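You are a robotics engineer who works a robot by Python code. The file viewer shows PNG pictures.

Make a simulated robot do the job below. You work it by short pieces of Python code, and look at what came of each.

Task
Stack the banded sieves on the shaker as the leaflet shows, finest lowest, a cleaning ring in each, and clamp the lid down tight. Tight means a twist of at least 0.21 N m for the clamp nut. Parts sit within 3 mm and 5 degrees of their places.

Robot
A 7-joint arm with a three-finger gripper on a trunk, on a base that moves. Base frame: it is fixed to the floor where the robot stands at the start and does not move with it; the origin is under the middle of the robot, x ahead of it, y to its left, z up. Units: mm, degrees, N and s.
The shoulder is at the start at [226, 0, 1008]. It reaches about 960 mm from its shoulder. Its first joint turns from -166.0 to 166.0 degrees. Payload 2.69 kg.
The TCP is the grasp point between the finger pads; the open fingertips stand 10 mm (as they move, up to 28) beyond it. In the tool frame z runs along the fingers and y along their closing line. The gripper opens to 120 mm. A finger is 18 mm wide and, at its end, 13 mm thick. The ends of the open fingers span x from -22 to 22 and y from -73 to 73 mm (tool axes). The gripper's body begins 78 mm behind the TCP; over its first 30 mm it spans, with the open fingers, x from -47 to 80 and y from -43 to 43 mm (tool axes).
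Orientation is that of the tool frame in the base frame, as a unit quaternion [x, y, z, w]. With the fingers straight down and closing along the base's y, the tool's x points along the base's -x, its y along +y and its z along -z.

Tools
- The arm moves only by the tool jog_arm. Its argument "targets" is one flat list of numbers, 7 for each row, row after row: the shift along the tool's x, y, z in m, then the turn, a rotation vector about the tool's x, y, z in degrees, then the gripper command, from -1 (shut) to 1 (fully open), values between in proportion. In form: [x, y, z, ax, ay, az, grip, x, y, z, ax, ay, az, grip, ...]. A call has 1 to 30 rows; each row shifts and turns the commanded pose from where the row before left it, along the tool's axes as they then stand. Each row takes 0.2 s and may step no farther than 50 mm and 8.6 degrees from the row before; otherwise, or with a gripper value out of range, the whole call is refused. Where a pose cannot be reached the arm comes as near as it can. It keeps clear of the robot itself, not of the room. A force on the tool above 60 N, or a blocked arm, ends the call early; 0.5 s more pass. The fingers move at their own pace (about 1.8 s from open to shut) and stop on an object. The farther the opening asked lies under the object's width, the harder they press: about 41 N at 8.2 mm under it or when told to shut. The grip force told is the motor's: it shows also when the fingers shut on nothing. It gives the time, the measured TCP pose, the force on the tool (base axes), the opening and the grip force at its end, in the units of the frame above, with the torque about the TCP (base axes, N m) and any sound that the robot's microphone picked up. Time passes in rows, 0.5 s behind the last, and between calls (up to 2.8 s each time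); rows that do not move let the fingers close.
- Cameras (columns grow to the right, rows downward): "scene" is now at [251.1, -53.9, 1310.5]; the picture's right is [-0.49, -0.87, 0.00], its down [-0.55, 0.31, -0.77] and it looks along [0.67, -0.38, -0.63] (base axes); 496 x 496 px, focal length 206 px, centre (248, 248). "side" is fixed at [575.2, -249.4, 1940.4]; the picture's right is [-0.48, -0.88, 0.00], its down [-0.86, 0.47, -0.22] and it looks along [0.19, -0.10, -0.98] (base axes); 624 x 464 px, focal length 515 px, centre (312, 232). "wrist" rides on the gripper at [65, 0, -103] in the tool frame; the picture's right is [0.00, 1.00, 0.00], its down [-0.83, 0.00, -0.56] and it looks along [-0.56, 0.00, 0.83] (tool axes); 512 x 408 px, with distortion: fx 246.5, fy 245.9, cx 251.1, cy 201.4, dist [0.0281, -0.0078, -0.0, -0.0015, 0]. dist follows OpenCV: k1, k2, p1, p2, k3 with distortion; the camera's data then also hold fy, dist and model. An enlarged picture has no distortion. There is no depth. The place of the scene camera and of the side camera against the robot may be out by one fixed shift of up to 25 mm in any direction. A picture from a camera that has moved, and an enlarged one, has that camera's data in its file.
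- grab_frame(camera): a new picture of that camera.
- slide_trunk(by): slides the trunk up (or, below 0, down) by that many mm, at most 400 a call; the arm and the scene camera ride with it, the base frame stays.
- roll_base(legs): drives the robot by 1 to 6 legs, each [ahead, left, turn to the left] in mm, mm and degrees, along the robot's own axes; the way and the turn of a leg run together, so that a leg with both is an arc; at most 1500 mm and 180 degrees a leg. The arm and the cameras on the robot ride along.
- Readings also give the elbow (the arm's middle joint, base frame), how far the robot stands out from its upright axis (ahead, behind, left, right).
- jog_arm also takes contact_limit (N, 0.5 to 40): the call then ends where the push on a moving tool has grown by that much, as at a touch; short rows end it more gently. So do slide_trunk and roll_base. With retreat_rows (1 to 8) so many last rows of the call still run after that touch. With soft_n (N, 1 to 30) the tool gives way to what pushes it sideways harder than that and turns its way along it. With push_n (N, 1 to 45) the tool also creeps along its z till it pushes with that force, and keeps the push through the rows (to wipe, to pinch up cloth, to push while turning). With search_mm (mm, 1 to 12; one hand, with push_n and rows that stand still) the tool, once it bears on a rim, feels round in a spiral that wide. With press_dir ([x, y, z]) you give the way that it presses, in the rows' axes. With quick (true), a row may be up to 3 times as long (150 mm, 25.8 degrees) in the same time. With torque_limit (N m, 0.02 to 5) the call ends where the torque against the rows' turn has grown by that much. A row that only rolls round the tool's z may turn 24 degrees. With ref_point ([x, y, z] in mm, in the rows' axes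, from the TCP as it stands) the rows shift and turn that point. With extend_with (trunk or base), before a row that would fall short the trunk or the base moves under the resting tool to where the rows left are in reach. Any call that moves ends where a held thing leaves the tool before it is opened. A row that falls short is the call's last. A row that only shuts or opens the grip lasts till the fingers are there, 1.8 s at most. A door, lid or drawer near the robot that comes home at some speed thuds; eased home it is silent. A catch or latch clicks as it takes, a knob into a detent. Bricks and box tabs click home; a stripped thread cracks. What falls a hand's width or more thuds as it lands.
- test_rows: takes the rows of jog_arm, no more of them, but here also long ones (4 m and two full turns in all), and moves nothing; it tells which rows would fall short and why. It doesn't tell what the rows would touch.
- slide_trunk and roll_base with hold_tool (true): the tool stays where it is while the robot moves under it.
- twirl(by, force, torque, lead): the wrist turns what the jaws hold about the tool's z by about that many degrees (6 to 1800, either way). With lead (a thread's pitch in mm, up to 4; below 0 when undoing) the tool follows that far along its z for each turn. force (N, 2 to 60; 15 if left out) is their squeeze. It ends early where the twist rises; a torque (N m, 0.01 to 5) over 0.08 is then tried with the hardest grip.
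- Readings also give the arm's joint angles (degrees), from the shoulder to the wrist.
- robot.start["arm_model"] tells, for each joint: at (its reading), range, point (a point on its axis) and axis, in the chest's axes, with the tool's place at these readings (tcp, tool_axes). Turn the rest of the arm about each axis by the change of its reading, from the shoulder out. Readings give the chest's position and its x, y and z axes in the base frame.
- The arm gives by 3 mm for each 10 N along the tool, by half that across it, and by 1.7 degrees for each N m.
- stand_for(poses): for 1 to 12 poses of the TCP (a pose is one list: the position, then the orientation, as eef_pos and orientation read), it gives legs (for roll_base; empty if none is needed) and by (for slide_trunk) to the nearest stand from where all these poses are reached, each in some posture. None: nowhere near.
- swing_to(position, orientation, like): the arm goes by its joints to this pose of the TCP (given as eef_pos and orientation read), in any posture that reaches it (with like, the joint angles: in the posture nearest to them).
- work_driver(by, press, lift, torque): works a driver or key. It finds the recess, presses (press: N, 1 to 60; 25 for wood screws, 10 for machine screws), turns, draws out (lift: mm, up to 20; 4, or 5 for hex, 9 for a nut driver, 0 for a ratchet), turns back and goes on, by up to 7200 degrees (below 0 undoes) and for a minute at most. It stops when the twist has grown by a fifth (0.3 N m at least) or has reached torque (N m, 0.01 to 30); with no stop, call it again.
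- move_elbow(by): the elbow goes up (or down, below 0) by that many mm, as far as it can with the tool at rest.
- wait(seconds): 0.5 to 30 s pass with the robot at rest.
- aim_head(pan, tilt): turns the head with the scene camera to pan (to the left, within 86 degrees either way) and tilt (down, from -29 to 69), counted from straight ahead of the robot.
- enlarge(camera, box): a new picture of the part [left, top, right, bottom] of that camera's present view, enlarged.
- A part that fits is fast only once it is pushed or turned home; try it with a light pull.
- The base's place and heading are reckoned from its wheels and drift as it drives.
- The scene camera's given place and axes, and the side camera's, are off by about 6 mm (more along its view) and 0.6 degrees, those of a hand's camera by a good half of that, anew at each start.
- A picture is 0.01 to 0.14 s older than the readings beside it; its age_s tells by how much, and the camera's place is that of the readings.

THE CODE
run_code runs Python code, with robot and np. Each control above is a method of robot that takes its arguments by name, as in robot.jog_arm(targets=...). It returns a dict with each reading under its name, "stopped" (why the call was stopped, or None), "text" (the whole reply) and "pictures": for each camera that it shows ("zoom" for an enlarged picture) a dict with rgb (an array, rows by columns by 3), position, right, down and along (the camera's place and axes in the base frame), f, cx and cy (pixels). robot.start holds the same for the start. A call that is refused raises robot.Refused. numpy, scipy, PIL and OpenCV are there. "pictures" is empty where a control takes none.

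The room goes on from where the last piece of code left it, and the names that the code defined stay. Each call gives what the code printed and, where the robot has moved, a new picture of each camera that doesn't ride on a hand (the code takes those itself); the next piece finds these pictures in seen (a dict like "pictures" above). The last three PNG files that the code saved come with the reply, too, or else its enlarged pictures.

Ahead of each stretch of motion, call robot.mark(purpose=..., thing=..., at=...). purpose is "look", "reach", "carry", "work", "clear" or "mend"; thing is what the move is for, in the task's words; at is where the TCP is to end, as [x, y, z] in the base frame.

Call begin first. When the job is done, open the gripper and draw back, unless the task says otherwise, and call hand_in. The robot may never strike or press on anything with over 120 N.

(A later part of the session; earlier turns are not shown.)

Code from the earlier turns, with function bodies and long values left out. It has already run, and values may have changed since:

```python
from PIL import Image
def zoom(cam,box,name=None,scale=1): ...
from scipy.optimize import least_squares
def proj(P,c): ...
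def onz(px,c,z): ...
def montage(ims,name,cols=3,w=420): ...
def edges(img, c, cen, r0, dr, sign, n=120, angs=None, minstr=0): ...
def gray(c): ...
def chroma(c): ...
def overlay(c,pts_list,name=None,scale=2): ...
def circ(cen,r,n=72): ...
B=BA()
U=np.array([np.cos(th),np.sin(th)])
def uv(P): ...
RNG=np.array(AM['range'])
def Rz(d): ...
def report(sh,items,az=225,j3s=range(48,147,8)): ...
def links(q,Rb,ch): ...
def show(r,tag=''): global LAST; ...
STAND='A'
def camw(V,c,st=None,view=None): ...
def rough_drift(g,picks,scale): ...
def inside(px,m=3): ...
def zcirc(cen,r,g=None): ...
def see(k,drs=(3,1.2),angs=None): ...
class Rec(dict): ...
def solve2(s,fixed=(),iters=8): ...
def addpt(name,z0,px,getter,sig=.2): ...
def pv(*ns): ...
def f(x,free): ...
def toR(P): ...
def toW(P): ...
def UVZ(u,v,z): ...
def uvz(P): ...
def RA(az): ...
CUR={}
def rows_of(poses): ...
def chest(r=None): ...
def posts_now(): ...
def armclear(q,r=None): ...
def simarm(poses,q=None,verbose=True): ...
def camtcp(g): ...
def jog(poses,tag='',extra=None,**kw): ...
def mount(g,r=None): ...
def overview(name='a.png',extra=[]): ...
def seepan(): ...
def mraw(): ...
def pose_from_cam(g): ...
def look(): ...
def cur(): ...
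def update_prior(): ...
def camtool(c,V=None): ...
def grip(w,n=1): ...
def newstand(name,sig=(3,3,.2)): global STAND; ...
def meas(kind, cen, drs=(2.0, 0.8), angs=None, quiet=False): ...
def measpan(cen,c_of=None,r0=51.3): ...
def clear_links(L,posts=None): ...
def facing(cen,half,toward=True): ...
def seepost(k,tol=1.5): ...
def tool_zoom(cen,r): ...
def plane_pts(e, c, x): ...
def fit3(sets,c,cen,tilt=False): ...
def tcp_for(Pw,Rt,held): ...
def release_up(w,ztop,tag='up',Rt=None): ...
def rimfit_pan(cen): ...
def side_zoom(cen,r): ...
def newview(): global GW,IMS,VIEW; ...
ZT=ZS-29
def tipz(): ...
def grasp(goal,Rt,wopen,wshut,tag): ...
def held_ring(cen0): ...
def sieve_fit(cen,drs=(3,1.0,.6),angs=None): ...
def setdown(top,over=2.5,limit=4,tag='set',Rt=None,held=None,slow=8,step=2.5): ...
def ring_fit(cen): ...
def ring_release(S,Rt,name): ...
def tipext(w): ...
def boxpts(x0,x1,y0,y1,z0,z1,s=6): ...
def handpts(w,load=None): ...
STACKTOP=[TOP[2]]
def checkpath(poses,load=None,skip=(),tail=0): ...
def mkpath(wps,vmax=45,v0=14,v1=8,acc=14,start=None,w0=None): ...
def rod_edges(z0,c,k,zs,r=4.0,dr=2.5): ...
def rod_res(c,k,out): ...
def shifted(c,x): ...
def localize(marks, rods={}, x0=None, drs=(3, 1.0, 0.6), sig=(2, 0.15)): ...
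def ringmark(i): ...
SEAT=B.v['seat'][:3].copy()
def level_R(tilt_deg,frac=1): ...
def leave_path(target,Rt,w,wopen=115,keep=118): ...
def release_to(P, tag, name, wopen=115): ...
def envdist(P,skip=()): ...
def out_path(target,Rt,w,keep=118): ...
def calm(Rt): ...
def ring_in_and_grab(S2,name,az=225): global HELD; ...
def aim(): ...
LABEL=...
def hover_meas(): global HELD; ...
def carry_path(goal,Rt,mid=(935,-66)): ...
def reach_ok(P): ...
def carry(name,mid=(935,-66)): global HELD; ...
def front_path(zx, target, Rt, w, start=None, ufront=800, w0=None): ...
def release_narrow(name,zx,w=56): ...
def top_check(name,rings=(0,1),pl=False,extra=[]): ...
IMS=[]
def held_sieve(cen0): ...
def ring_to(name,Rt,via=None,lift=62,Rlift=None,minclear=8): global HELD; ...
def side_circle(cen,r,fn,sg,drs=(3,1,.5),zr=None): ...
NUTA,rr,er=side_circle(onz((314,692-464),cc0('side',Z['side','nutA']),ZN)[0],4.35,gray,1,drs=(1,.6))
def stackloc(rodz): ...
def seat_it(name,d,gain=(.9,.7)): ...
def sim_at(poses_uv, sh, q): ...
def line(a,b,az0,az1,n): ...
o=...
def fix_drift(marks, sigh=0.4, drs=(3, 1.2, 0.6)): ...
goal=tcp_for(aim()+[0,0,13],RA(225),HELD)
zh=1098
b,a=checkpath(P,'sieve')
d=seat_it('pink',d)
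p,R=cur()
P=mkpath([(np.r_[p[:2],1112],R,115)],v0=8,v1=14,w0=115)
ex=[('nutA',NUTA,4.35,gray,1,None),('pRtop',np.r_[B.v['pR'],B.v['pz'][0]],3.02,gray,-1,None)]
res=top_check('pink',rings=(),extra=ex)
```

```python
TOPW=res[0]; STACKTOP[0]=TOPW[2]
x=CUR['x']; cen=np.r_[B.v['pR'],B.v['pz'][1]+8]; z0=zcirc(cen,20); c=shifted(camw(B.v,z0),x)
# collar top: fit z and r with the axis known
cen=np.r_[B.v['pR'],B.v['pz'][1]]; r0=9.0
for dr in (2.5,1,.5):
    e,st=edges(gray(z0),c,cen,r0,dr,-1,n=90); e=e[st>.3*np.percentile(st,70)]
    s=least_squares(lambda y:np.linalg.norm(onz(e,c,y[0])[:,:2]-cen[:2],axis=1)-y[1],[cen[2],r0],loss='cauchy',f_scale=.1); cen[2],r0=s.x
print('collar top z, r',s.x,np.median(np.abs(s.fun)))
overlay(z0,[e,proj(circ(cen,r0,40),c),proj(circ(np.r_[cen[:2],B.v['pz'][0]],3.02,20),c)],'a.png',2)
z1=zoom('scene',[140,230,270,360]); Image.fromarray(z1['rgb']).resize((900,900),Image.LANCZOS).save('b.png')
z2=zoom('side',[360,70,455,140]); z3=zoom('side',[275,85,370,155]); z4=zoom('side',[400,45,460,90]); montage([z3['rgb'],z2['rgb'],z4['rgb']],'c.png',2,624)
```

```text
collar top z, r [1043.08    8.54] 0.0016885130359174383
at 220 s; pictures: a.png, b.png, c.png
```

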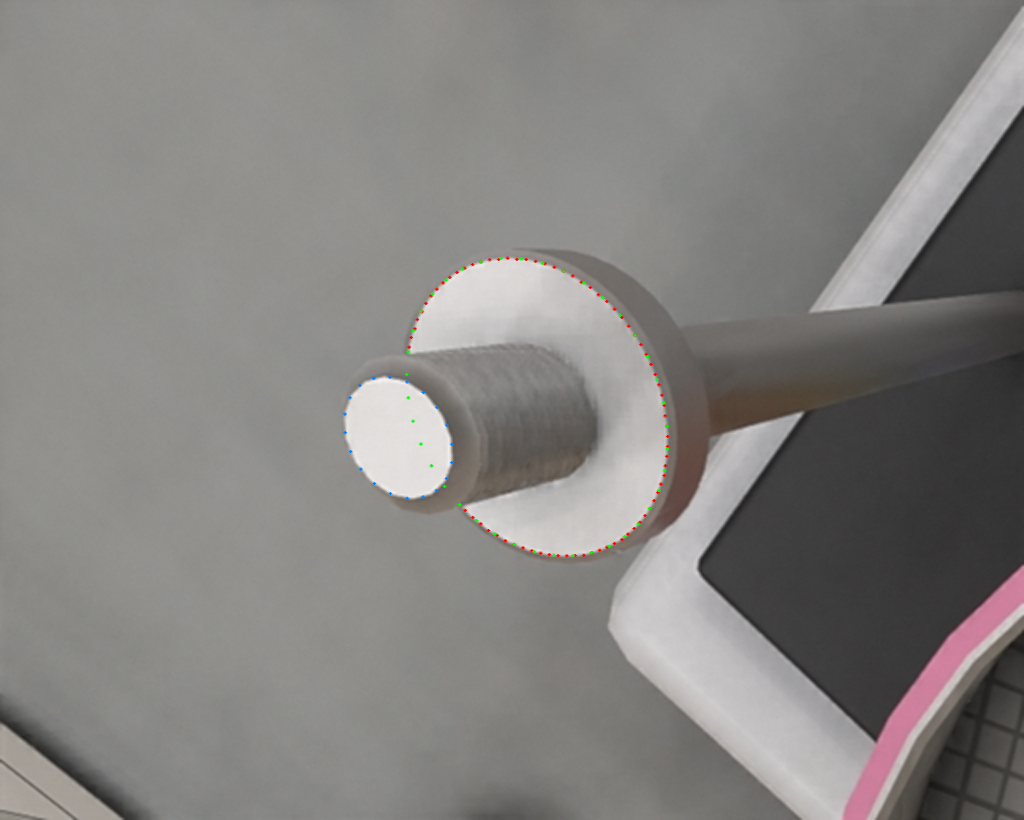

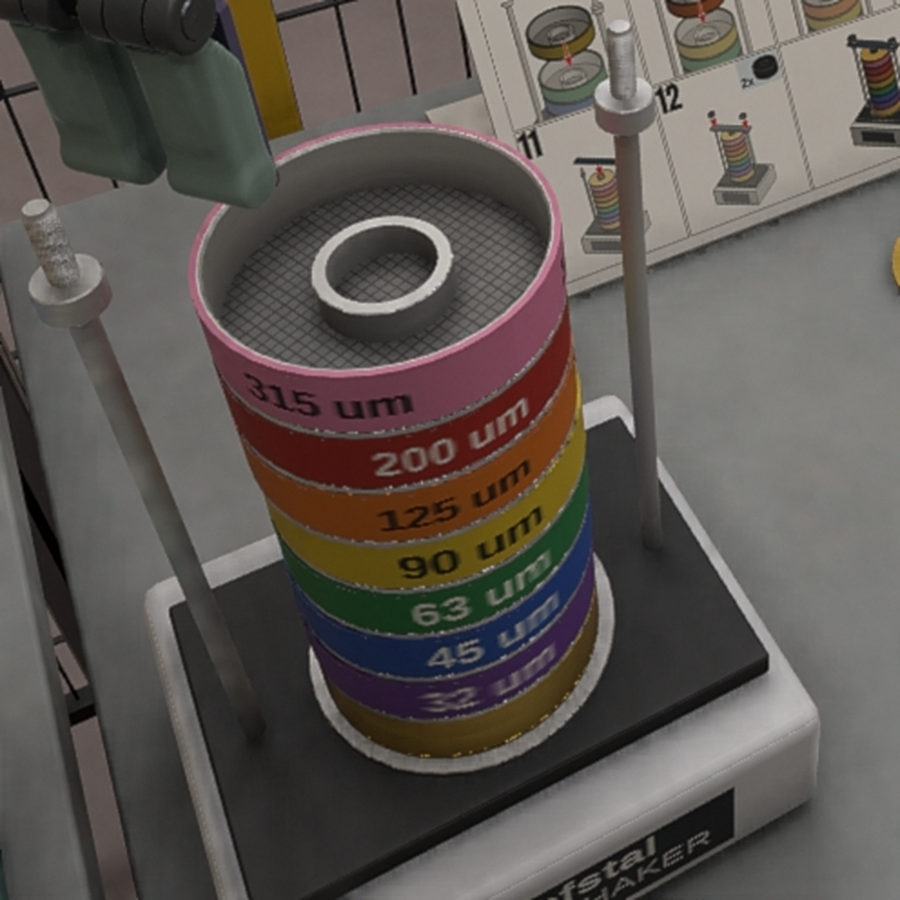

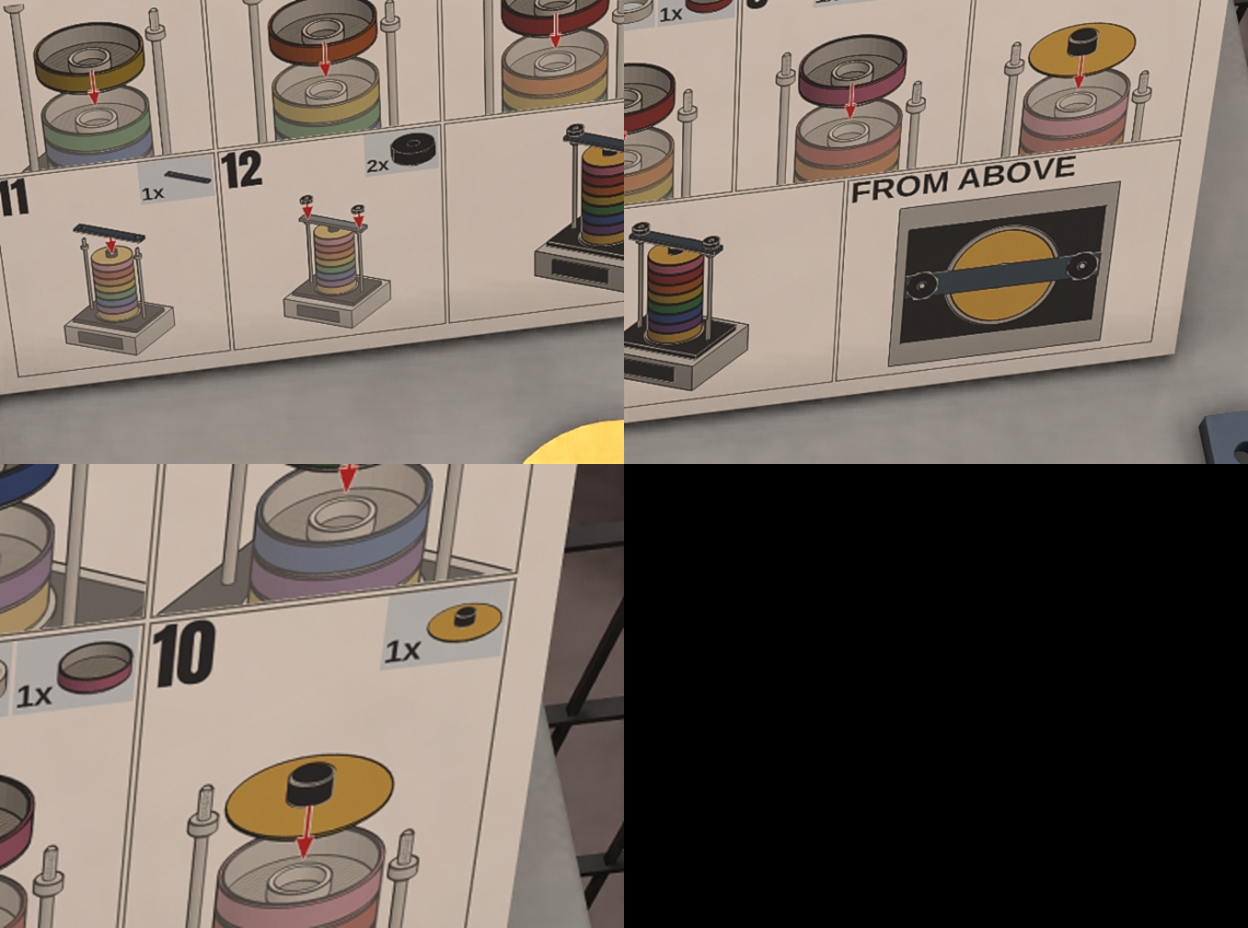

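```python
B.v['pz'][1]=1043.0
LIDU=np.array([1025,-206.]); BARU=np.array([995,-422.]); NBU=np.array([763,-420.]); NAU=uv(NUTA); pRU=uv(B.v['pR']); pLU=uv(B.v['pL'])
for sh in [(500,-280),(520,-240),(540,-240),(540,-300),(500,-200)]:
    print('== shoulder',sh)
    report((*sh,1011),[('lid',np.r_[LIDU,775]),('nutA',np.r_[NAU,770])],az=225,j3s=range(84,147,8))
    report((*sh,1011),[('bar',np.r_[BARU,770]),('nutB',np.r_[NBU,770])],az=180,j3s=range(84,120,8))
    report((*sh,1011),[('barOn',np.r_[st,1110]),('pR',np.r_[pRU,1105]),('pL',np.r_[pLU,1105])],az=270,j3s=range(52,100,6))
print(RNG)
```

```text
== shoulder (500, -280)
lid 530 84:z971/c66 92:z1023/c64 100:z1073/c70 108:z1118/c86 116:z1156/c107 124:z1185/c130 | j7 [94, 104] j4 [96]
nutA 656 84:z988/c-39 92:z1013/c-40 100:z1038/c-38 108:z1061/c-35 116:z1082/c-29 124:z1101/c-20 132:z1118/c-12 140:z1131/c-1 | j7 [133, 144] j4 [61]
bar 515 84:z963/c114 92:z1018/c111 100:z1072/c122 108:z1120/c147 116:z1159/c176 | j7 [114, 119] j4 [100]
nutB 298 84:z889/c120 92:z1025/c104 100:z1152/c143 | j7 [82, 82] j4 [142]
Traceback (most recent call last):
  File "code116", line 7, in <module>
    report((*sh,1011),[('barOn',np.r_[st,1110]),('pR',np.r_[pRU,1105]),('pL',np.r_[pLU,1105])],az=270,j3s=range(52,100,6))
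    ~~~~~~^^^^^^^^^^^^^^^^^^^^^^^^^^^^^^^^^^^^^^^^^^^^^^^^^^^^^^^^^^^^^^^^^^^^^^^^^^^^^^^^^^^^^^^^^^^^^^^^^^^^^^^^^^^^^^^^
  File "code20", line 9, in report
    ps=postures(sh,t,az,j3s=j3s)
  File "code21", line 15, in postures
    for q in ik_all(Rb.T@(np.array(tcp)-ch),Rb.T@Rdown(az),j3s):
                          ~~~~~~~~~~~~~^~~
ValueError: operands could not be broadcast together with shapes (85,) (3,)
at 220 s; pictures: none, as the robot has not moved
```

```python
STU=uv(SEAT)
for sh in [(500,-280),(520,-240),(540,-240),(540,-300),(500,-200)]:
    print('== shoulder',sh)
    report((*sh,1011),[('lid',np.r_[LIDU,775]),('nutA',np.r_[NAU,770])],az=225,j3s=range(84,147,8))
    report((*sh,1011),[('bar',np.r_[BARU,770]),('nutB',np.r_[NBU,770])],az=180,j3s=range(84,120,8))
    report((*sh,1011),[('barOn',np.r_[STU,1110]),('pR',np.r_[pRU,1105]),('pL',np.r_[pLU,1105])],az=270,j3s=range(52,100,6))
print(RNG)
```

```text
== shoulder (500, -280)
lid 530 84:z971/c66 92:z1023/c64 100:z1073/c70 108:z1118/c86 116:z1156/c107 124:z1185/c130 | j7 [94, 104] j4 [96]
nutA 656 84:z988/c-39 92:z1013/c-40 100:z1038/c-38 108:z1061/c-35 116:z1082/c-29 124:z1101/c-20 132:z1118/c-12 140:z1131/c-1 | j7 [133, 144] j4 [61]
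bar 515 84:z963/c114 92:z1018/c111 100:z1072/c122 108:z1120/c147 116:z1159/c176 | j7 [114, 119] j4 [100]
nutB 298 84:z889/c120 92:z1025/c104 100:z1152/c143 | j7 [82, 82] j4 [142]
barOn 581 82:z1195/c214 88:z1209/c220 | j7 [105, 106] j4 [55]
pR 528 76:z1199/c212 | j7 [90, 90] j4 [72]
pL 638 94:z1182/c195 | j7 [126, 126] j4 [24]
== shoulder (520, -240)
lid 506 84:z967/c34 92:z1024/c32 100:z1080/c40 108:z1129/c60 116:z1169/c89 | j7 [88, 94] j4 [102]
nutA 620 84:z982/c-42 92:z1015/c-41 100:z1047/c-43 108:z1077/c-44 116:z1104/c-45 124:z1127/c-36 132:z1146/c-21 140:z1162/c-7 | j7 [124, 138] j4 [73]
bar 509 84:z962/c96 92:z1018/c92 100:z1074/c99 108:z1123/c121 116:z1163/c153 | j7 [108, 114] j4 [101]
nutB 302 84:z891/c92 92:z1025/c79 100:z1150/c117 | j7 [74, 74] j4 [141]
barOn 538 76:z1196/c221 | j7 [96, 96] j4 [68]
pR 487 70:z1194/c210 | j7 [82, 82] j4 [82]
pL 595 82:z1187/c206 88:z1200/c211 | j7 [111, 112] j4 [51]
== shoulder (540, -240)
lid 486 84:z963/c24 92:z1025/c23 100:z1086/c33 108:z1138/c56 116:z1179/c89 | j7 [86, 92] j4 [106]
nutA 602 84:z979/c-37 92:z1015/c-36 100:z1051/c-38 108:z1084/c-39 116:z1114/c-44 124:z1139/c-32 132:z1159/c-16 140:z1176/c-2 | j7 [123, 137] j4 [78]
bar 490 84:z958/c84 92:z1019/c83 100:z1079/c88 108:z1131/c113 116:z1173/c150 | j7 [105, 111] j4 [105]
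nutB 287 84:z881/c89 92:z1025/c74 100:z1158/c119 | j7 [70, 70] j4 [144]
barOn 524 76:z1203/c224 | j7 [96, 96] j4 [72]
pR 472 70:z1204/c214 | j7 [82, 82] j4 [85]
pL 582 82:z1192/c208 88:z1207/c214 | j7 [110, 111] j4 [55]
== shoulder (540, -300)
lid 494 84:z965/c61 92:z1025/c59 100:z1083/c67 108:z1134/c86 116:z1175/c112 | j7 [93, 100] j4 [105]
nutA 631 84:z984/c-41 92:z1014/c-42 100:z1044/c-40 108:z1072/c-37 116:z1097/c-27 124:z1119/c-20 132:z1138/c-8 140:z1153/c4 | j7 [132, 145] j4 [69]
bar 471 84:z954/c103 92:z1020/c97 100:z1084/c110 108:z1139/c138 116:z1183/c178 | j7 [110, 116] j4 [109]
nutB 253  | j7 [] j4 []
barOn 568 76:z1184/c209 82:z1201/c216 | j7 [106, 107] j4 [59]
pR 511 70:z1183/c205 76:z1208/c215 | j7 [91, 93] j4 [76]
pL 630 88:z1182/c196 94:z1189/c200 | j7 [126, 126] j4 [32]
== shoulder (500, -200)
lid 525 84:z970/c22 92:z1023/c21 100:z1074/c28 108:z1120/c47 116:z1159/c75 124:z1188/c103 | j7 [85, 95] j4 [98]
nutA 621 84:z982/c-31 92:z1014/c-31 100:z1046/c-32 108:z1076/c-36 116:z1103/c-38 124:z1126/c-39 132:z1145/c-26 140:z1161/c-13 | j7 [121, 134] j4 [72]
bar 543 84:z969/c97 92:z1017/c94 100:z1065/c101 108:z1108/c117 116:z1145/c143 | j7 [109, 114] j4 [94]
nutB 343 84:z912/c87 92:z1024/c79 100:z1130/c105 | j7 [74, 74] j4 [134]
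barOn 527 76:z1202/c227 | j7 [90, 90] j4 [71]
pR 481 70:z1198/c212 | j7 [76, 76] j4 [83]
pL 579 82:z1194/c209 88:z1208/c215 | j7 [104, 105] j4 [56]
[[-164.  164.]
 [ -66.  124.]
 [-147.  147.]
 [   2.  147.]
 [-164.  164.]
 [-115.  115.]
 [-172.  172.]]
at 220 s; pictures: none, as the robot has not moved
```

```python
def shoulder(): return uv(toW(np.array(LAST['chest position'])+np.array(LAST['chest axes'][0])*100))
def leg_to(sh):
    d=np.array(sh,float)-shoulder(); hd=LAST['robot x, y, heading'][2]+B.v['drift'+STAND][2]+21.3; return d,Rz(-hd)[:2,:2]@d
d,leg=leg_to((505,-272)); q=np.array(LAST['joint angles']); sh0=shoulder(); print(d,leg)
print('sweep',min(round(clear_links(links(q,np.eye(3),np.r_[sh0-[100,0]+d*t,1010]))) for t in np.linspace(0,1,40)))
LID0=UVZ(*LIDU,ZT+6.5); 
for nm,cen,r0,fn,sg in (('lid',LID0,51.5,chroma,-1),('knob',UVZ(*LIDU,ZT+23.3),14,gray,1),('nutB',UVZ(*NBU,754.4),4.35,gray,1)):
    c_,rr,er=side_circle(cen,r0,fn,sg,drs=(3,1.5,.6)); print(nm,c_,uv(c_),rr,er); globals()[nm.upper()+'W']=c_
robot.mark(purpose='reach',thing='lid',at=toR(UVZ(*LIDU,ZT+40)).round(1).tolist())
r=show(robot.roll_base(legs=[[float(leg[0]),float(leg[1]),0]]),'rollR')
newstand('R',sig=(8,8,.5)); look(); overview('a.png',extra=[circ(LIDW,51.5,40),circ(KNOBW,14,16),circ(NUTBW,15,16)])
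```

```text
[ -71.51 -494.52] [ -75.38 -493.95]
sweep 122
lid [ 880.38 -565.31  743.95] [1025.59 -206.9 ] 51.49785048456888 0.0516788617605215
knob [ 880.42 -565.36  760.75] [1025.65 -206.92] 14.115455617178306 0.09062585598731232
nutB [ 559.3  -669.14  754.4 ] [ 764.16 -420.26] 4.383784019349076 0.026071864529119804
rollR stop: None | t 224.8 tcp [ 637.  -634.6 1111.9] uv [ 824.01 -359.86] az 224.3 tilt [0.09 0.14] 
  F [0.2, -0.2, 0.0] T [-0.01, -0.02, 0.02] w 114.8 gf 0.2 
  q [-50.3, 118.9, 54.1, 107.6, 49.2, 110.3, 61.4] elbow [709. -52.] 1202.3 chest [268.8, -389.9, 1009.8] base [149.8, -343.7, -21.2]
mount [  64.43    0.29 -102.85] [  63.94   -0.18 -102.97] [-0.06  0.05  0.  ]
at 225 s; pictures: scene, side, a.png
```

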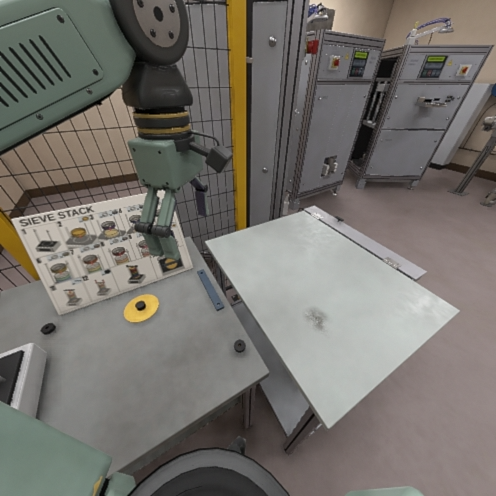

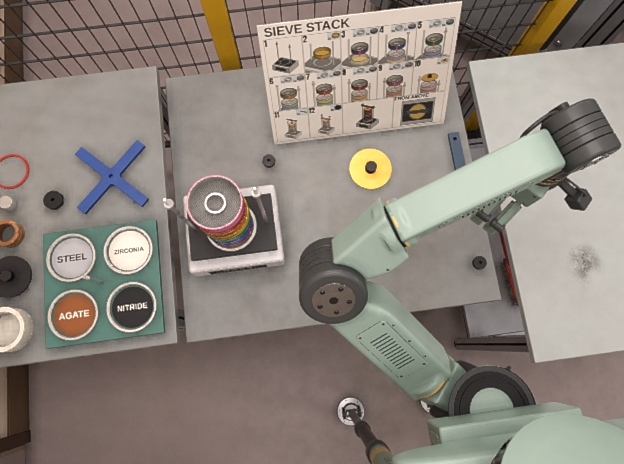

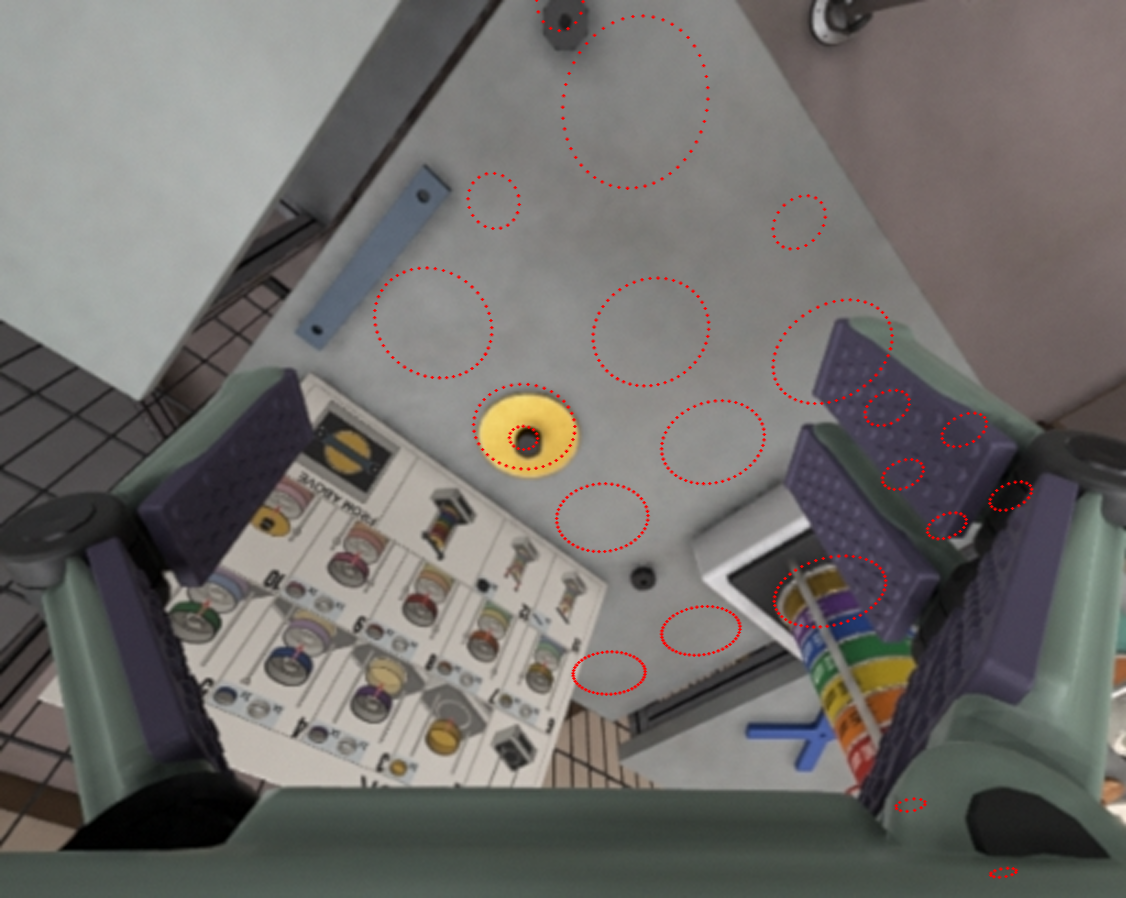

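```python
HD0=[B.v['driftR'][2]]; print(B.v['driftR'])
rough_drift(GW,[(NUTBW,(565,21)),(NUTA,(644,578)),(LIDW,(529,434))],2.2)
fix_drift([('lid',LIDW,51.5,chroma,-1,None),('nutA',NUTA,4.35,gray,1,None),('nutB',NUTBW,4.35,gray,1,None)],drs=(2.5,1.5,.8))
overview('a.png',extra=[circ(LIDW,51.5,40),circ(KNOBW,14,16),circ(NUTBW,15,16),circ(NUTA,15,16)])
print(uvz(toW(cur()[0])),shoulder())
z0=zcirc(LIDW,56); c=camw(B.v,z0); IMS.append(overlay(z0,[proj(circ(LIDW,51.5,60),c),proj(circ(KNOBW,14,30),c)],scale=1))
cb=UVZ(*BARU,ZT+9.7); z1=zcirc(cb,95); IMS.append(z1['rgb'])
montage(IMS,'b.png',3,420)
z2=zoom('scene',[115,285,170,335]); z3=zoom('scene',[185,260,240,315]); montage([z2['rgb'],z3['rgb']],'c.png',2,600)
```

```text
[12.98  0.55  0.35]
[ 7.35 -4.35  0.1 ] [-0.08 -0.8  -0.01  1.2   0.12  1.1 ]
drift [ 7.35 -4.35  0.1 ] -> [ 5.32 -6.02  0.23] {'lid': (60, 0.27), 'nutA': (25, 1.45), 'nutB': (60, 0.18)}
[ 831.19 -361.38 1112.51] [ 499.21 -268.59]
at 225 s; pictures: a.png, b.png, c.png
```

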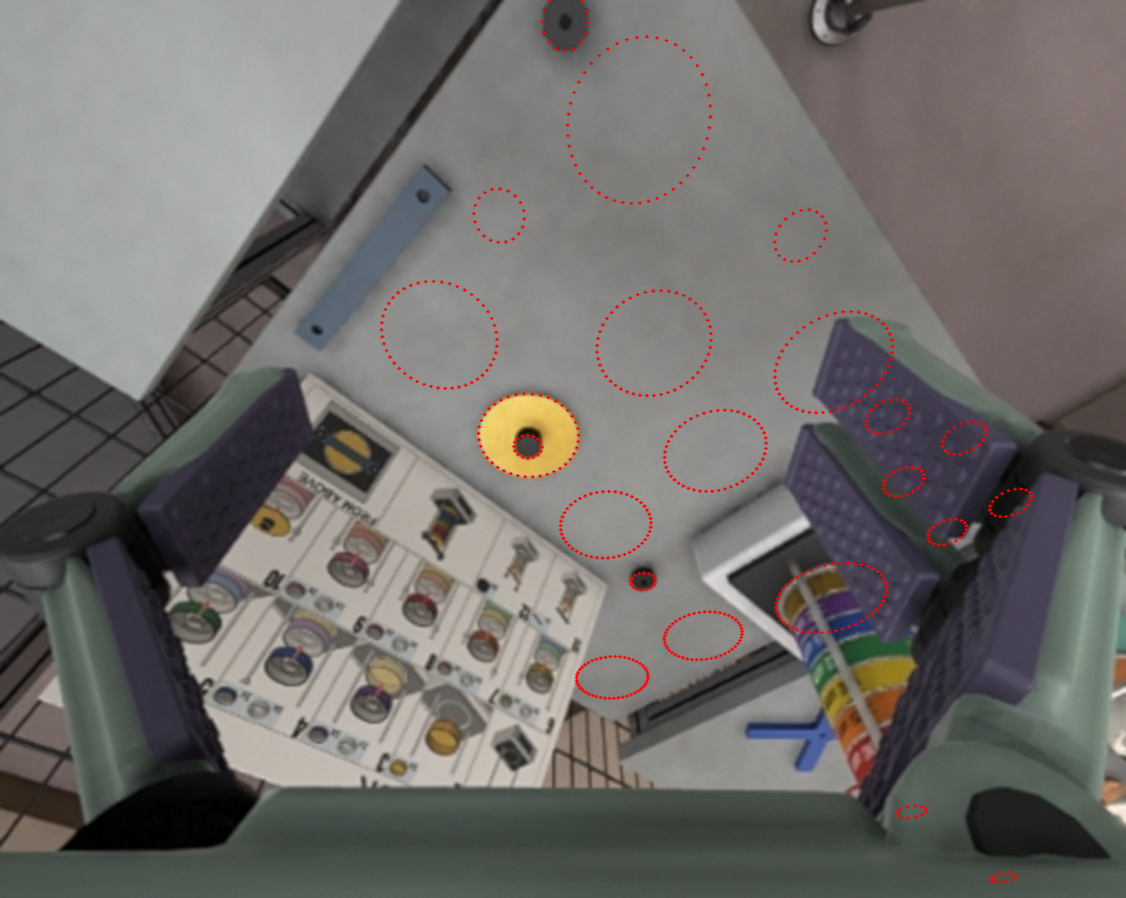

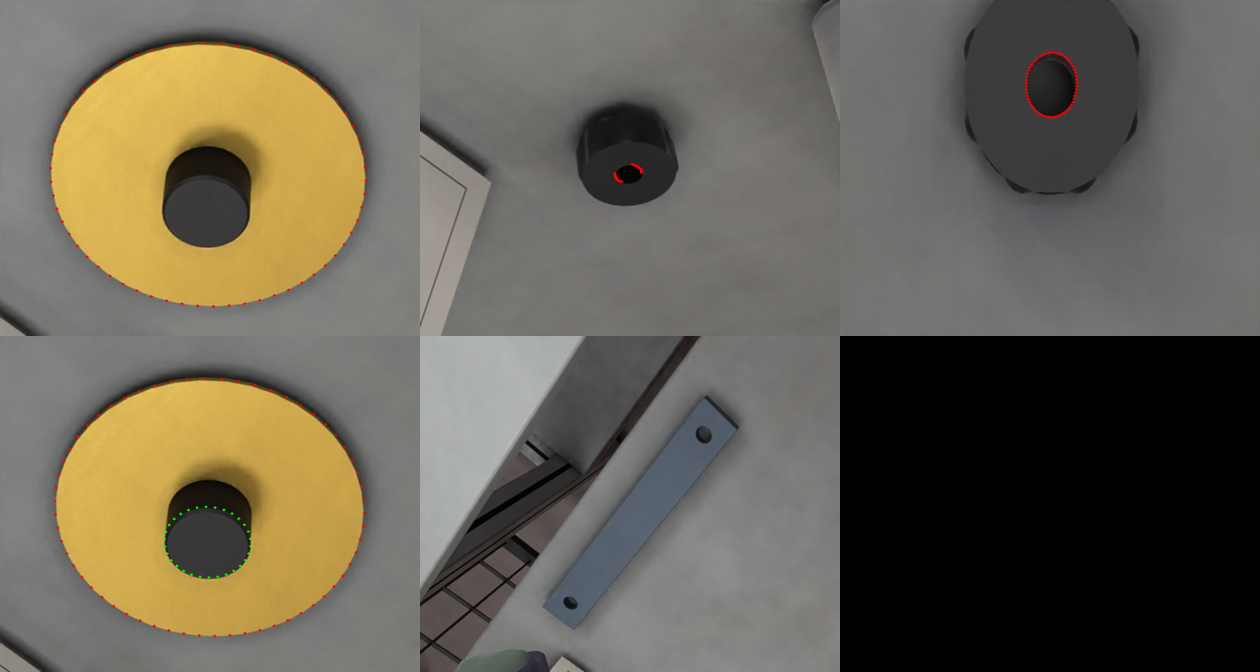

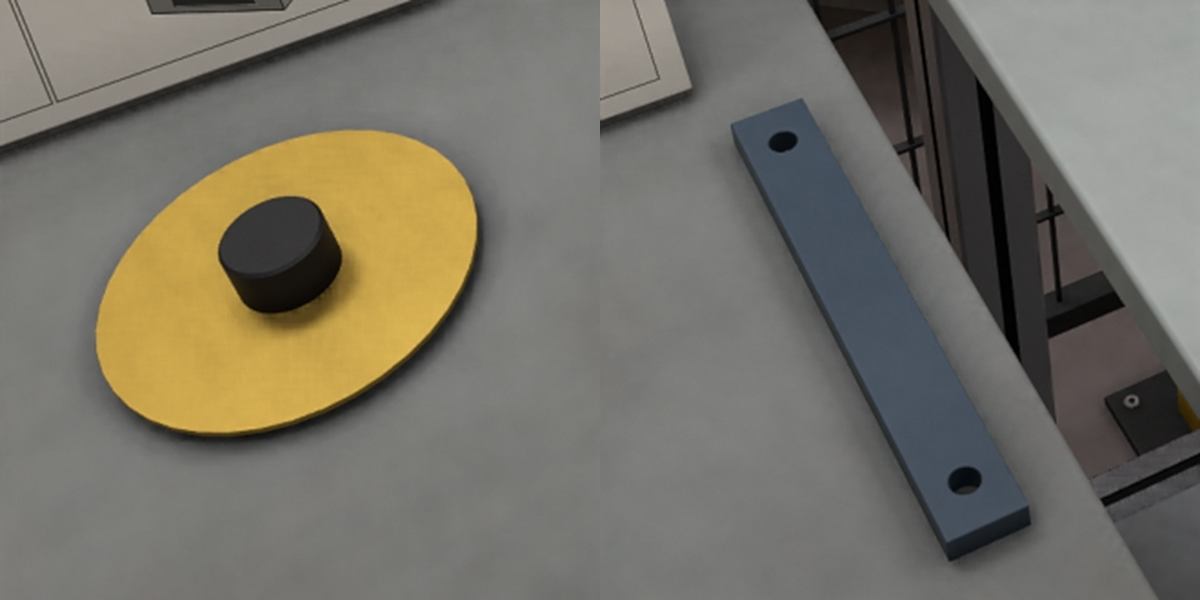

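```python
KN=KNOBW+[0,0,.5]; p,R=cur(); tg=toR(KN+[0,0,44])
P=mkpath([(tg+[0,0,75],RA(225),52,(140,45)),(tg,RA(225),46)],v0=14,v1=7,vmax=46,acc=13)
b,a=checkpath(P); assert reach_ok(P) and a>35
robot.mark(purpose='reach',thing='lid',at=toR(KN+[0,0,16]).round(1).tolist())
r=jog(P,'toLid',extra=grip(46)); look()
def lid_fit(cen,c_of=None,zf=None):
    cen=np.array(cen,float); z0=zcirc(cen,54); c=camw(B.v,z0) if c_of is None else c_of(z0)
    for dr in (3,1.0,.6):
        e,st=edges(chroma(z0),c,cen,51.5,dr,-1); e=e[st>0.4*np.percentile(st,70)]
        cen,er=fit3([(e,51.5)],c,cen)
    t,_=fit3([(e,51.5)],c,cen,True); print('lid',cen.round(2),'err',round(er,3),len(e),'tilt',np.degrees(t[3:]).round(2)); IMS.append(overlay(z0,[e],scale=1)); return cen
L1=lid_fit(LIDW); print('off',L1-LIDW); p,R=cur(); print('lid in tool',R.T@(toR(L1)-p))
z0=zcirc(L1+[0,0,10],22); c=camw(B.v,z0); IMS.append(overlay(z0,[proj(circ(L1,14,30),c),proj(circ(L1+[0,0,17],14,30),c)],scale=1))
montage(IMS+[GW['rgb']],'a.png',3,420)
```

```text
clear {} arm 59 rows 13
toLid stop: None | t 228.0 tcp [ 873.7 -561.6  802.9] uv [1018.02 -205.87] az 224.8 tilt [-0.25  0.07] 
  F [0.2, -0.1, -0.1] T [0.0, 0.01, -0.03] w 45.8 gf 0.0 
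  q [-55.0, 93.6, 89.1, 96.6, 86.1, 90.6, 93.4] elbow [726.  11.] 1034.2 chest [268.9, -390.7, 1011.4] base [149.7, -343.9, -21.2]
  err [-0.5  0.7 -2.4] [0.07 0.25 0.07] rows 14 armclear 59
  >> joints allow a turn about the tool's z of: [70.0, -270.0]
mount [  64.49   -0.68 -103.28] [  64.48    0.49 -101.68] [-0.07 -0.17 -0.  ]
lid [ 878.89 -565.81  743.15] err 0.049 90 tilt [ 0.42 -0.13]
off [-1.49 -0.5  -0.81]
lid in tool [ 0.35  0.1  60.53]
at 228 s; pictures: scene, side, a.png
```

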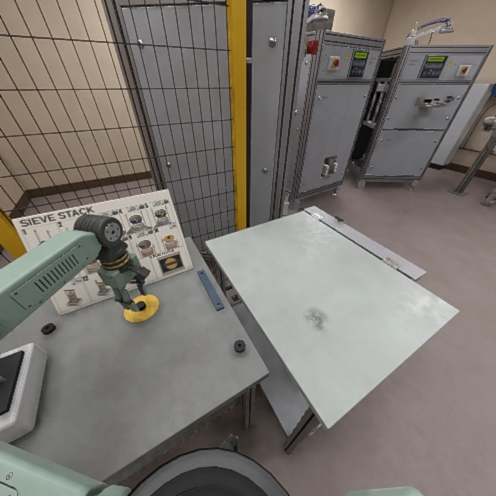

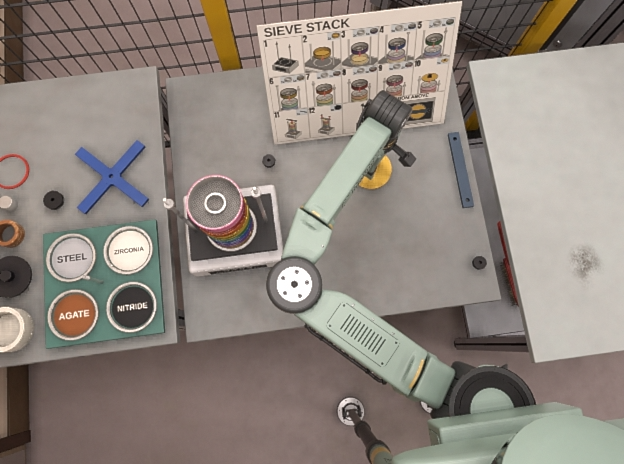

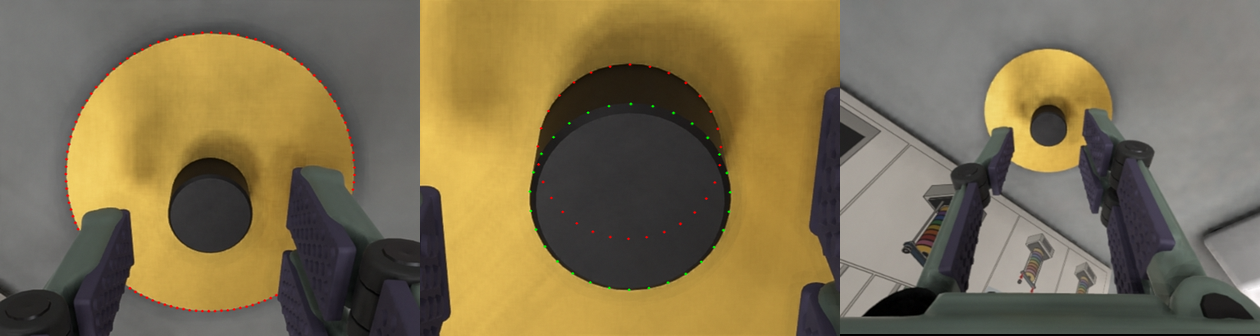

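```python
r=grasp(toR(L1+[0,0,33]),calm(RA(225)),44,21.5,'grabLid'); assert 24<r['width']<29
def held_lid(cen0):
    z0,ct=tool_zoom(cen0,53); cen=np.array(cen0,float)
    for dr in (2.5,1.0,.6):
        e,st=edges(chroma(z0),ct,cen,51.5,dr,-1); e=e[st>0.35*np.percentile(st,70)]
        x,er=fit3([(e,51.5)],ct,cen,True); cen=x[:3]
    CUR['tilt']=np.degrees(x[3:]); print('lid in hand',cen.round(2),round(er,3),len(e),'tilt',CUR['tilt']); IMS.append(overlay(z0,[e],scale=1)); return cen
HELD=held_lid([0,0,33]); montage(IMS+[GW['rgb']],'a.png',2,512)
LIDPTS=np.vstack([circ([0,0,z],r_,36) for z,r_ in ((33,51.5),(35,51.5),(39.5,49),(39.5,25))])
p,R=cur(); top=np.r_[aim()[:2],TOPW[2]+2]; goal=tcp_for(top+[0,0,16],RA(225),HELD); print(uvz(toW(goal)))
zh=1128
P=mkpath([(p+[0,0,70],None,None,40),(toR(UVZ(945,-50,zh+3)),None,None,(120,40),34),(np.r_[goal[:2],zh+2],RA(225),None,(14,22),13),(goal,RA(225),None)],v0=10,v1=6,vmax=46,acc=13)
b,a=checkpath(P,LIDPTS); print(reach_ok(P)); o=simarm(P,verbose=False); print(o[-1], max(x[0][1] for x in o))
```

```text
grabLid stop: None | t 230.3 tcp [ 873.1 -563.1  777.1] uv [1018.01 -207.48] az 224.8 tilt [-0.25  0.07] 
  F [-0.5, -0.1, 0.6] T [0.0, -0.02, -0.04] w 26.9 gf 23.6 
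  q [-55.0, 91.7, 91.4, 96.9, 88.3, 88.6, 93.2] elbow [729.   8.] 1023.2 chest [268.9, -390.7, 1011.4] base [149.7, -343.9, -21.2]
  err [ 0.4 -0.4  1. ] [0.07 0.08 0.01] rows 6 armclear 59
  >> mean force: [0.07, -0.09, 0.1]
  >> joints allow a turn about the tool's z of: [70.0, -260.0]
mount [  64.79    0.86 -101.57] [  65.34    0.73 -101.9 ] [ 0.02 -0.13 -0.02]
cam-tcp err [-0.81  0.01  0.09]
lid in hand [-0.38 -0.09 32.94] 0.036 86 tilt [0.26 0.21]
[ 908.22  131.64 1072.72]
Traceback (most recent call last):
  File "code121", line 13, in <module>
    b,a=checkpath(P,LIDPTS); print(reach_ok(P)); o=simarm(P,verbose=False); print(o[-1], max(x[0][1] for x in o))
        ~~~~~~~~~^^^^^^^^^^
  File "code59", line 37, in checkpath
    for k,v in envdist((handpts(w,load)@R.T+p)@Rw.T+tw,skip).items():
                        ~~~~~~~^^^^^^^^
  File "code59", line 11, in handpts
    if load=='sieve':
       ^^^^^^^^^^^^^
ValueError: The truth value of an array with more than one element is ambiguous. Use a.any() or a.all()
at 230 s; pictures: scene, side, a.png
```

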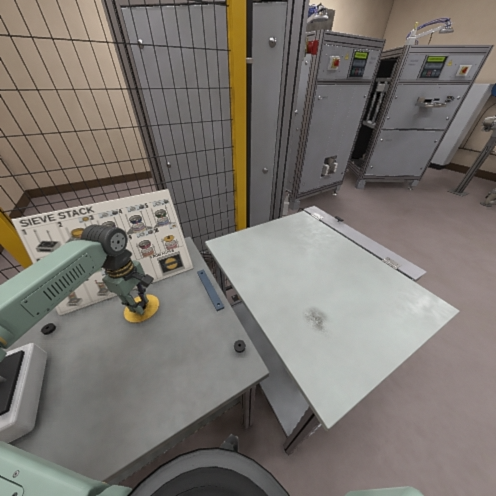

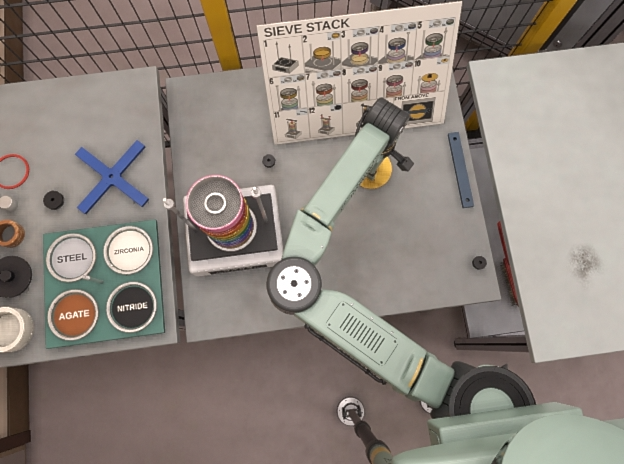

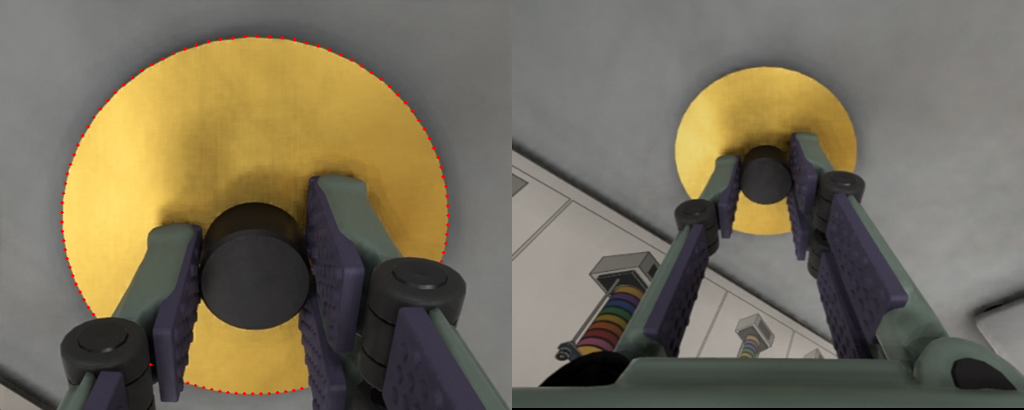

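```python
_handpts=handpts
def handpts(w,load=None):
    if load is None or isinstance(load,str): return _handpts(w,load)
    return np.vstack([_handpts(w),load])
p,R=cur(); top=np.r_[aim()[:2],TOPW[2]+2]; goal=tcp_for(top+[0,0,18],RA(225),HELD); print(uvz(toW(goal)))
for zh in (1128,1122):
    P=mkpath([(p+[0,0,70],None,None,40),(toR(UVZ(945,-50,zh+3)),None,None,(120,40),34),(np.r_[goal[:2],zh+2],RA(225),None,(14,22),13),(goal,RA(225),None)],v0=10,v1=6,vmax=46,acc=13)
    b,a=checkpath(P,LIDPTS); print(reach_ok(P)); o=simarm(P,verbose=False); print(o[-1], max(x[0][1] for x in o))
```

```text
[ 908.22  131.64 1074.72]
clear {'post': (18, 18), 'stack': (13, 19)} arm 59 rows 20
would fall short: row 12, 13, 14, 15, 16 (row 12: the arm would meet the robot's body; short by 40.0 mm and 0.0 degrees; another posture of the arm reaches the last pose; with extend_with the robot looks for a place from which the rows are in reach)
False
(array([-80.95, 117.21,  80.78,  64.78,  68.09, 108.89, 145.36]), array([ 583.3 ,   38.99, 1181.03]), np.float64(194.6875165699576)) 121.7558920090817
clear {'post': (16, 15), 'stack': (13, 19)} arm 59 rows 20
would fall short: row 12, 13, 14, 15, 16 (row 12: the arm would meet the robot's body; short by 19.0 mm and 0.0 degrees; another posture of the arm reaches the last pose; with extend_with the robot looks for a place from which the rows are in reach)
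False
(array([-80.82, 116.55,  79.78,  64.78,  69.06, 109.52, 145.1 ]), array([ 584.14,   40.47, 1177.89]), np.float64(193.73847880555672)) 120.41450090741488
at 230 s; pictures: scene, side
```

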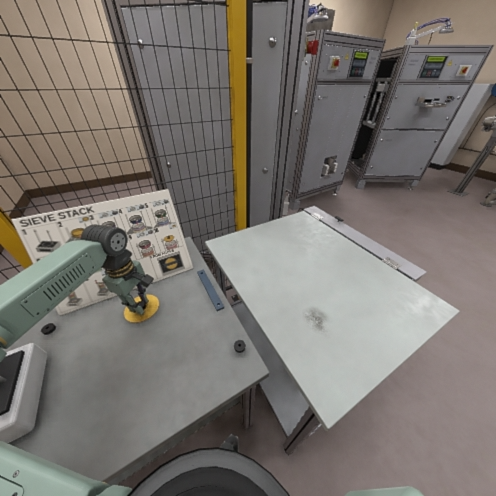

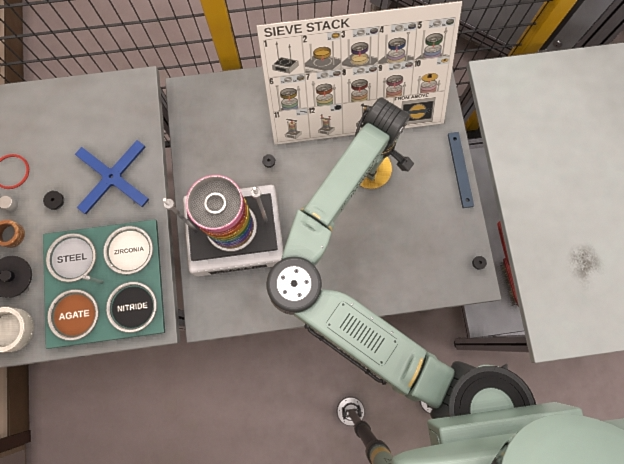

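```python
def tr(P):
    t=robot.test_rows(targets=rows_of(P))['text']; return t[:110]
p,R=cur()
for zh in (1080,1088):
    P=mkpath([(p+[0,0,70],None,None,40),(toR(UVZ(1012,60,zh-5)),None,None,(120,40),40),(toR(UVZ(990,131.5,zh)),None,None,(40,35),26),(np.r_[goal[:2],zh-2],RA(225),None,(20,8),13),(goal,RA(225),None)],v0=10,v1=6,vmax=46,acc=13)
    b,a=checkpath(P,LIDPTS); print(zh,tr(P)); o=simarm(P,verbose=False); print(o[-1], max(x[0][1] for x in o))
for nm,U,az in (('pR',pRU,270),('stack',STU+[0,-10],270),('front',[860,120],270),('back',[950,120],270),('pRfront',[860,30],270),('pRback',[950,30],270)):
    for z in (1100,1110,1120,1130):
        P=mkpath([(p+[0,0,70],None,None,40),(toR(UVZ(U[0]+30,U[1]-100,z-5)),None,None,(120,40),34),(toR(UVZ(*U,z)),RA(az),None)],v0=10,v1=6,vmax=46,acc=13)
        print(nm,z,tr(P),simarm(P,verbose=False)[-1][0].round(0))
```

```text
clear {'post': (18, 16), 'stack': (11, 10)} arm 59 rows 17
1080 every row is in reach
(array([-79.71, 112.3 ,  73.35,  64.78,  75.42, 113.67, 143.67]), array([ 591.02,   48.76, 1157.35]), np.float64(186.8662246906103)) 113.58276515667919
clear {'post': (18, 17), 'stack': (13, 17)} arm 59 rows 18
1088 every row is in reach
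(array([-79.91, 112.94,  74.31,  64.78,  74.45, 113.03, 143.85]), array([ 589.82,   47.65, 1160.47]), np.float64(187.98585928310143)) 114.77001148914961
Traceback (most recent call last):
  File "code123", line 10, in <module>
    print(nm,z,tr(P),simarm(P,verbose=False)[-1][0].round(0))
               ~~^^^
  File "code123", line 2, in tr
    t=robot.test_rows(targets=rows_of(P))['text']; return t[:110]
      ~~~~~~~~~~~~~~~^^^^^^^^^^^^^^^^^^^^
Refused: Expecting ',' delimiter: line 1 column 200000 (char 199999)
at 230 s; pictures: scene, side
```

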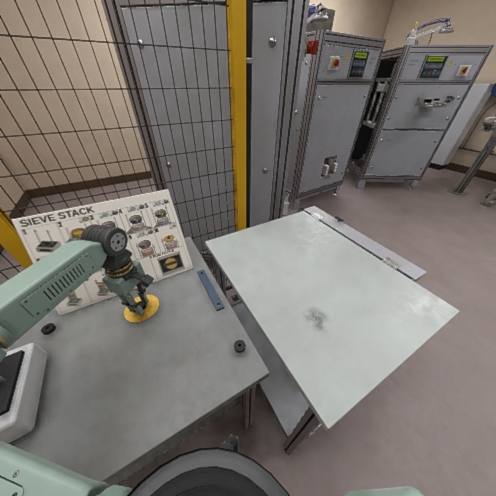

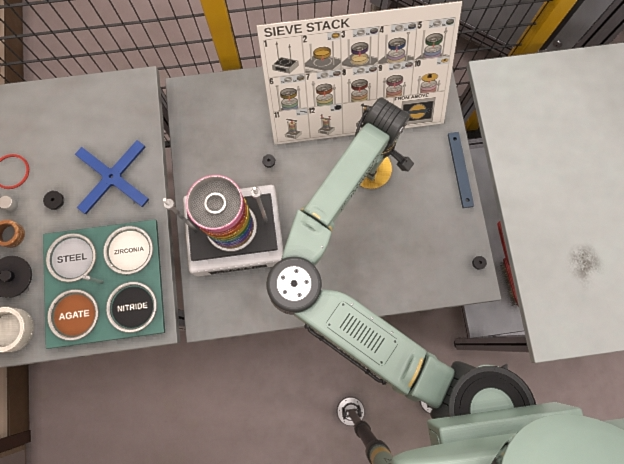

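```python
print(U); 
import types
used={}
for k,f in list(globals().items()):
    if isinstance(f,types.FunctionType) and f.__globals__ is globals():
        def names(co):
            s=set(co.co_names)
            for c_ in co.co_consts:
                if isinstance(c_,types.CodeType): s|=names(c_)
            return s
        for n in names(f.__code__):
            if n in globals() and not callable(globals()[n]) and not isinstance(globals()[n],types.ModuleType): used.setdefault(n,[]).append(k)
print({k:v[:3] for k,v in used.items()})
```

```text
[909.46  53.07]
{'robot': ['zoom', 'newview', 'cur'], 'c_': ['proj', 'ray', 'fitcirc'], 'x': ['fitcirc', 'rough_drift', 'robust_edges'], 'OBS': ['ringcen'], 'B': ['cc0', 'T', 'rough_drift'], 'rough': ['sidepos'], 'cs': ['sidepos'], 'Z': ['S', 'W'], 'U': ['uv', 'xy'], 'Vv': ['uv', 'xy'], 'PT': ['fk'], 'AM': ['fk'], 'TA': ['fk'], 'Q0': ['fk'], 'AX': ['fk'], 'r_': ['ik', 'w_of', 'robust_edges'], 'RNG': ['ik_all'], 'LAST': ['show', 'cur', 'chest'], 'LOG': ['show'], 'BASEC': ['w_of', 'newstand'], 'STAND': ['camw', 'rough_drift', 'addcirc'], 'GW': ['zcirc', 'newview', 'overview'], 'NV': ['newview'], 'IMS': ['newview', 'see', 'seepan'], 'VIEW': ['newview', 'addcirc', 'addpt'], 'SV': ['see', 'overview'], 'used': ['solve2'], 'items': ['solve2', 'checkpath', 'localize'], 'sd': ['solve2', 'pv'], 'CUR': ['cur', 'mkpath', 'jog'], 'MOUNT': ['mount', 'mraw'], 'CAMT': ['update_prior'], 'HELD': ['setdown', 'ring_to', 'ring_in_and_grab'], 'SEAT': ['rimfit_pan', 'stackloc', 'leave_path'], 'C0': ['side_zoom'], 'ZHI': ['carry_path'], 'NUTA': ['stackloc'], 'ZUP': ['leave_path', 'out_path'], 'ZS': ['_envdist', 'ring_to'], 'ONTABLE': ['_envdist', 'ring_in_and_grab'], 'STACKTOP': ['_envdist', 'carry'], 'LEVELS': ['top_check'], 'TOPW': ['top_check',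 'aim', 'carry'], 'LABEL': ['carry', 'release_narrow'], 'STACKERR': ['carry'], 'HD0': ['fix_drift']}
at 230 s; pictures: none, as the robot has not moved
```

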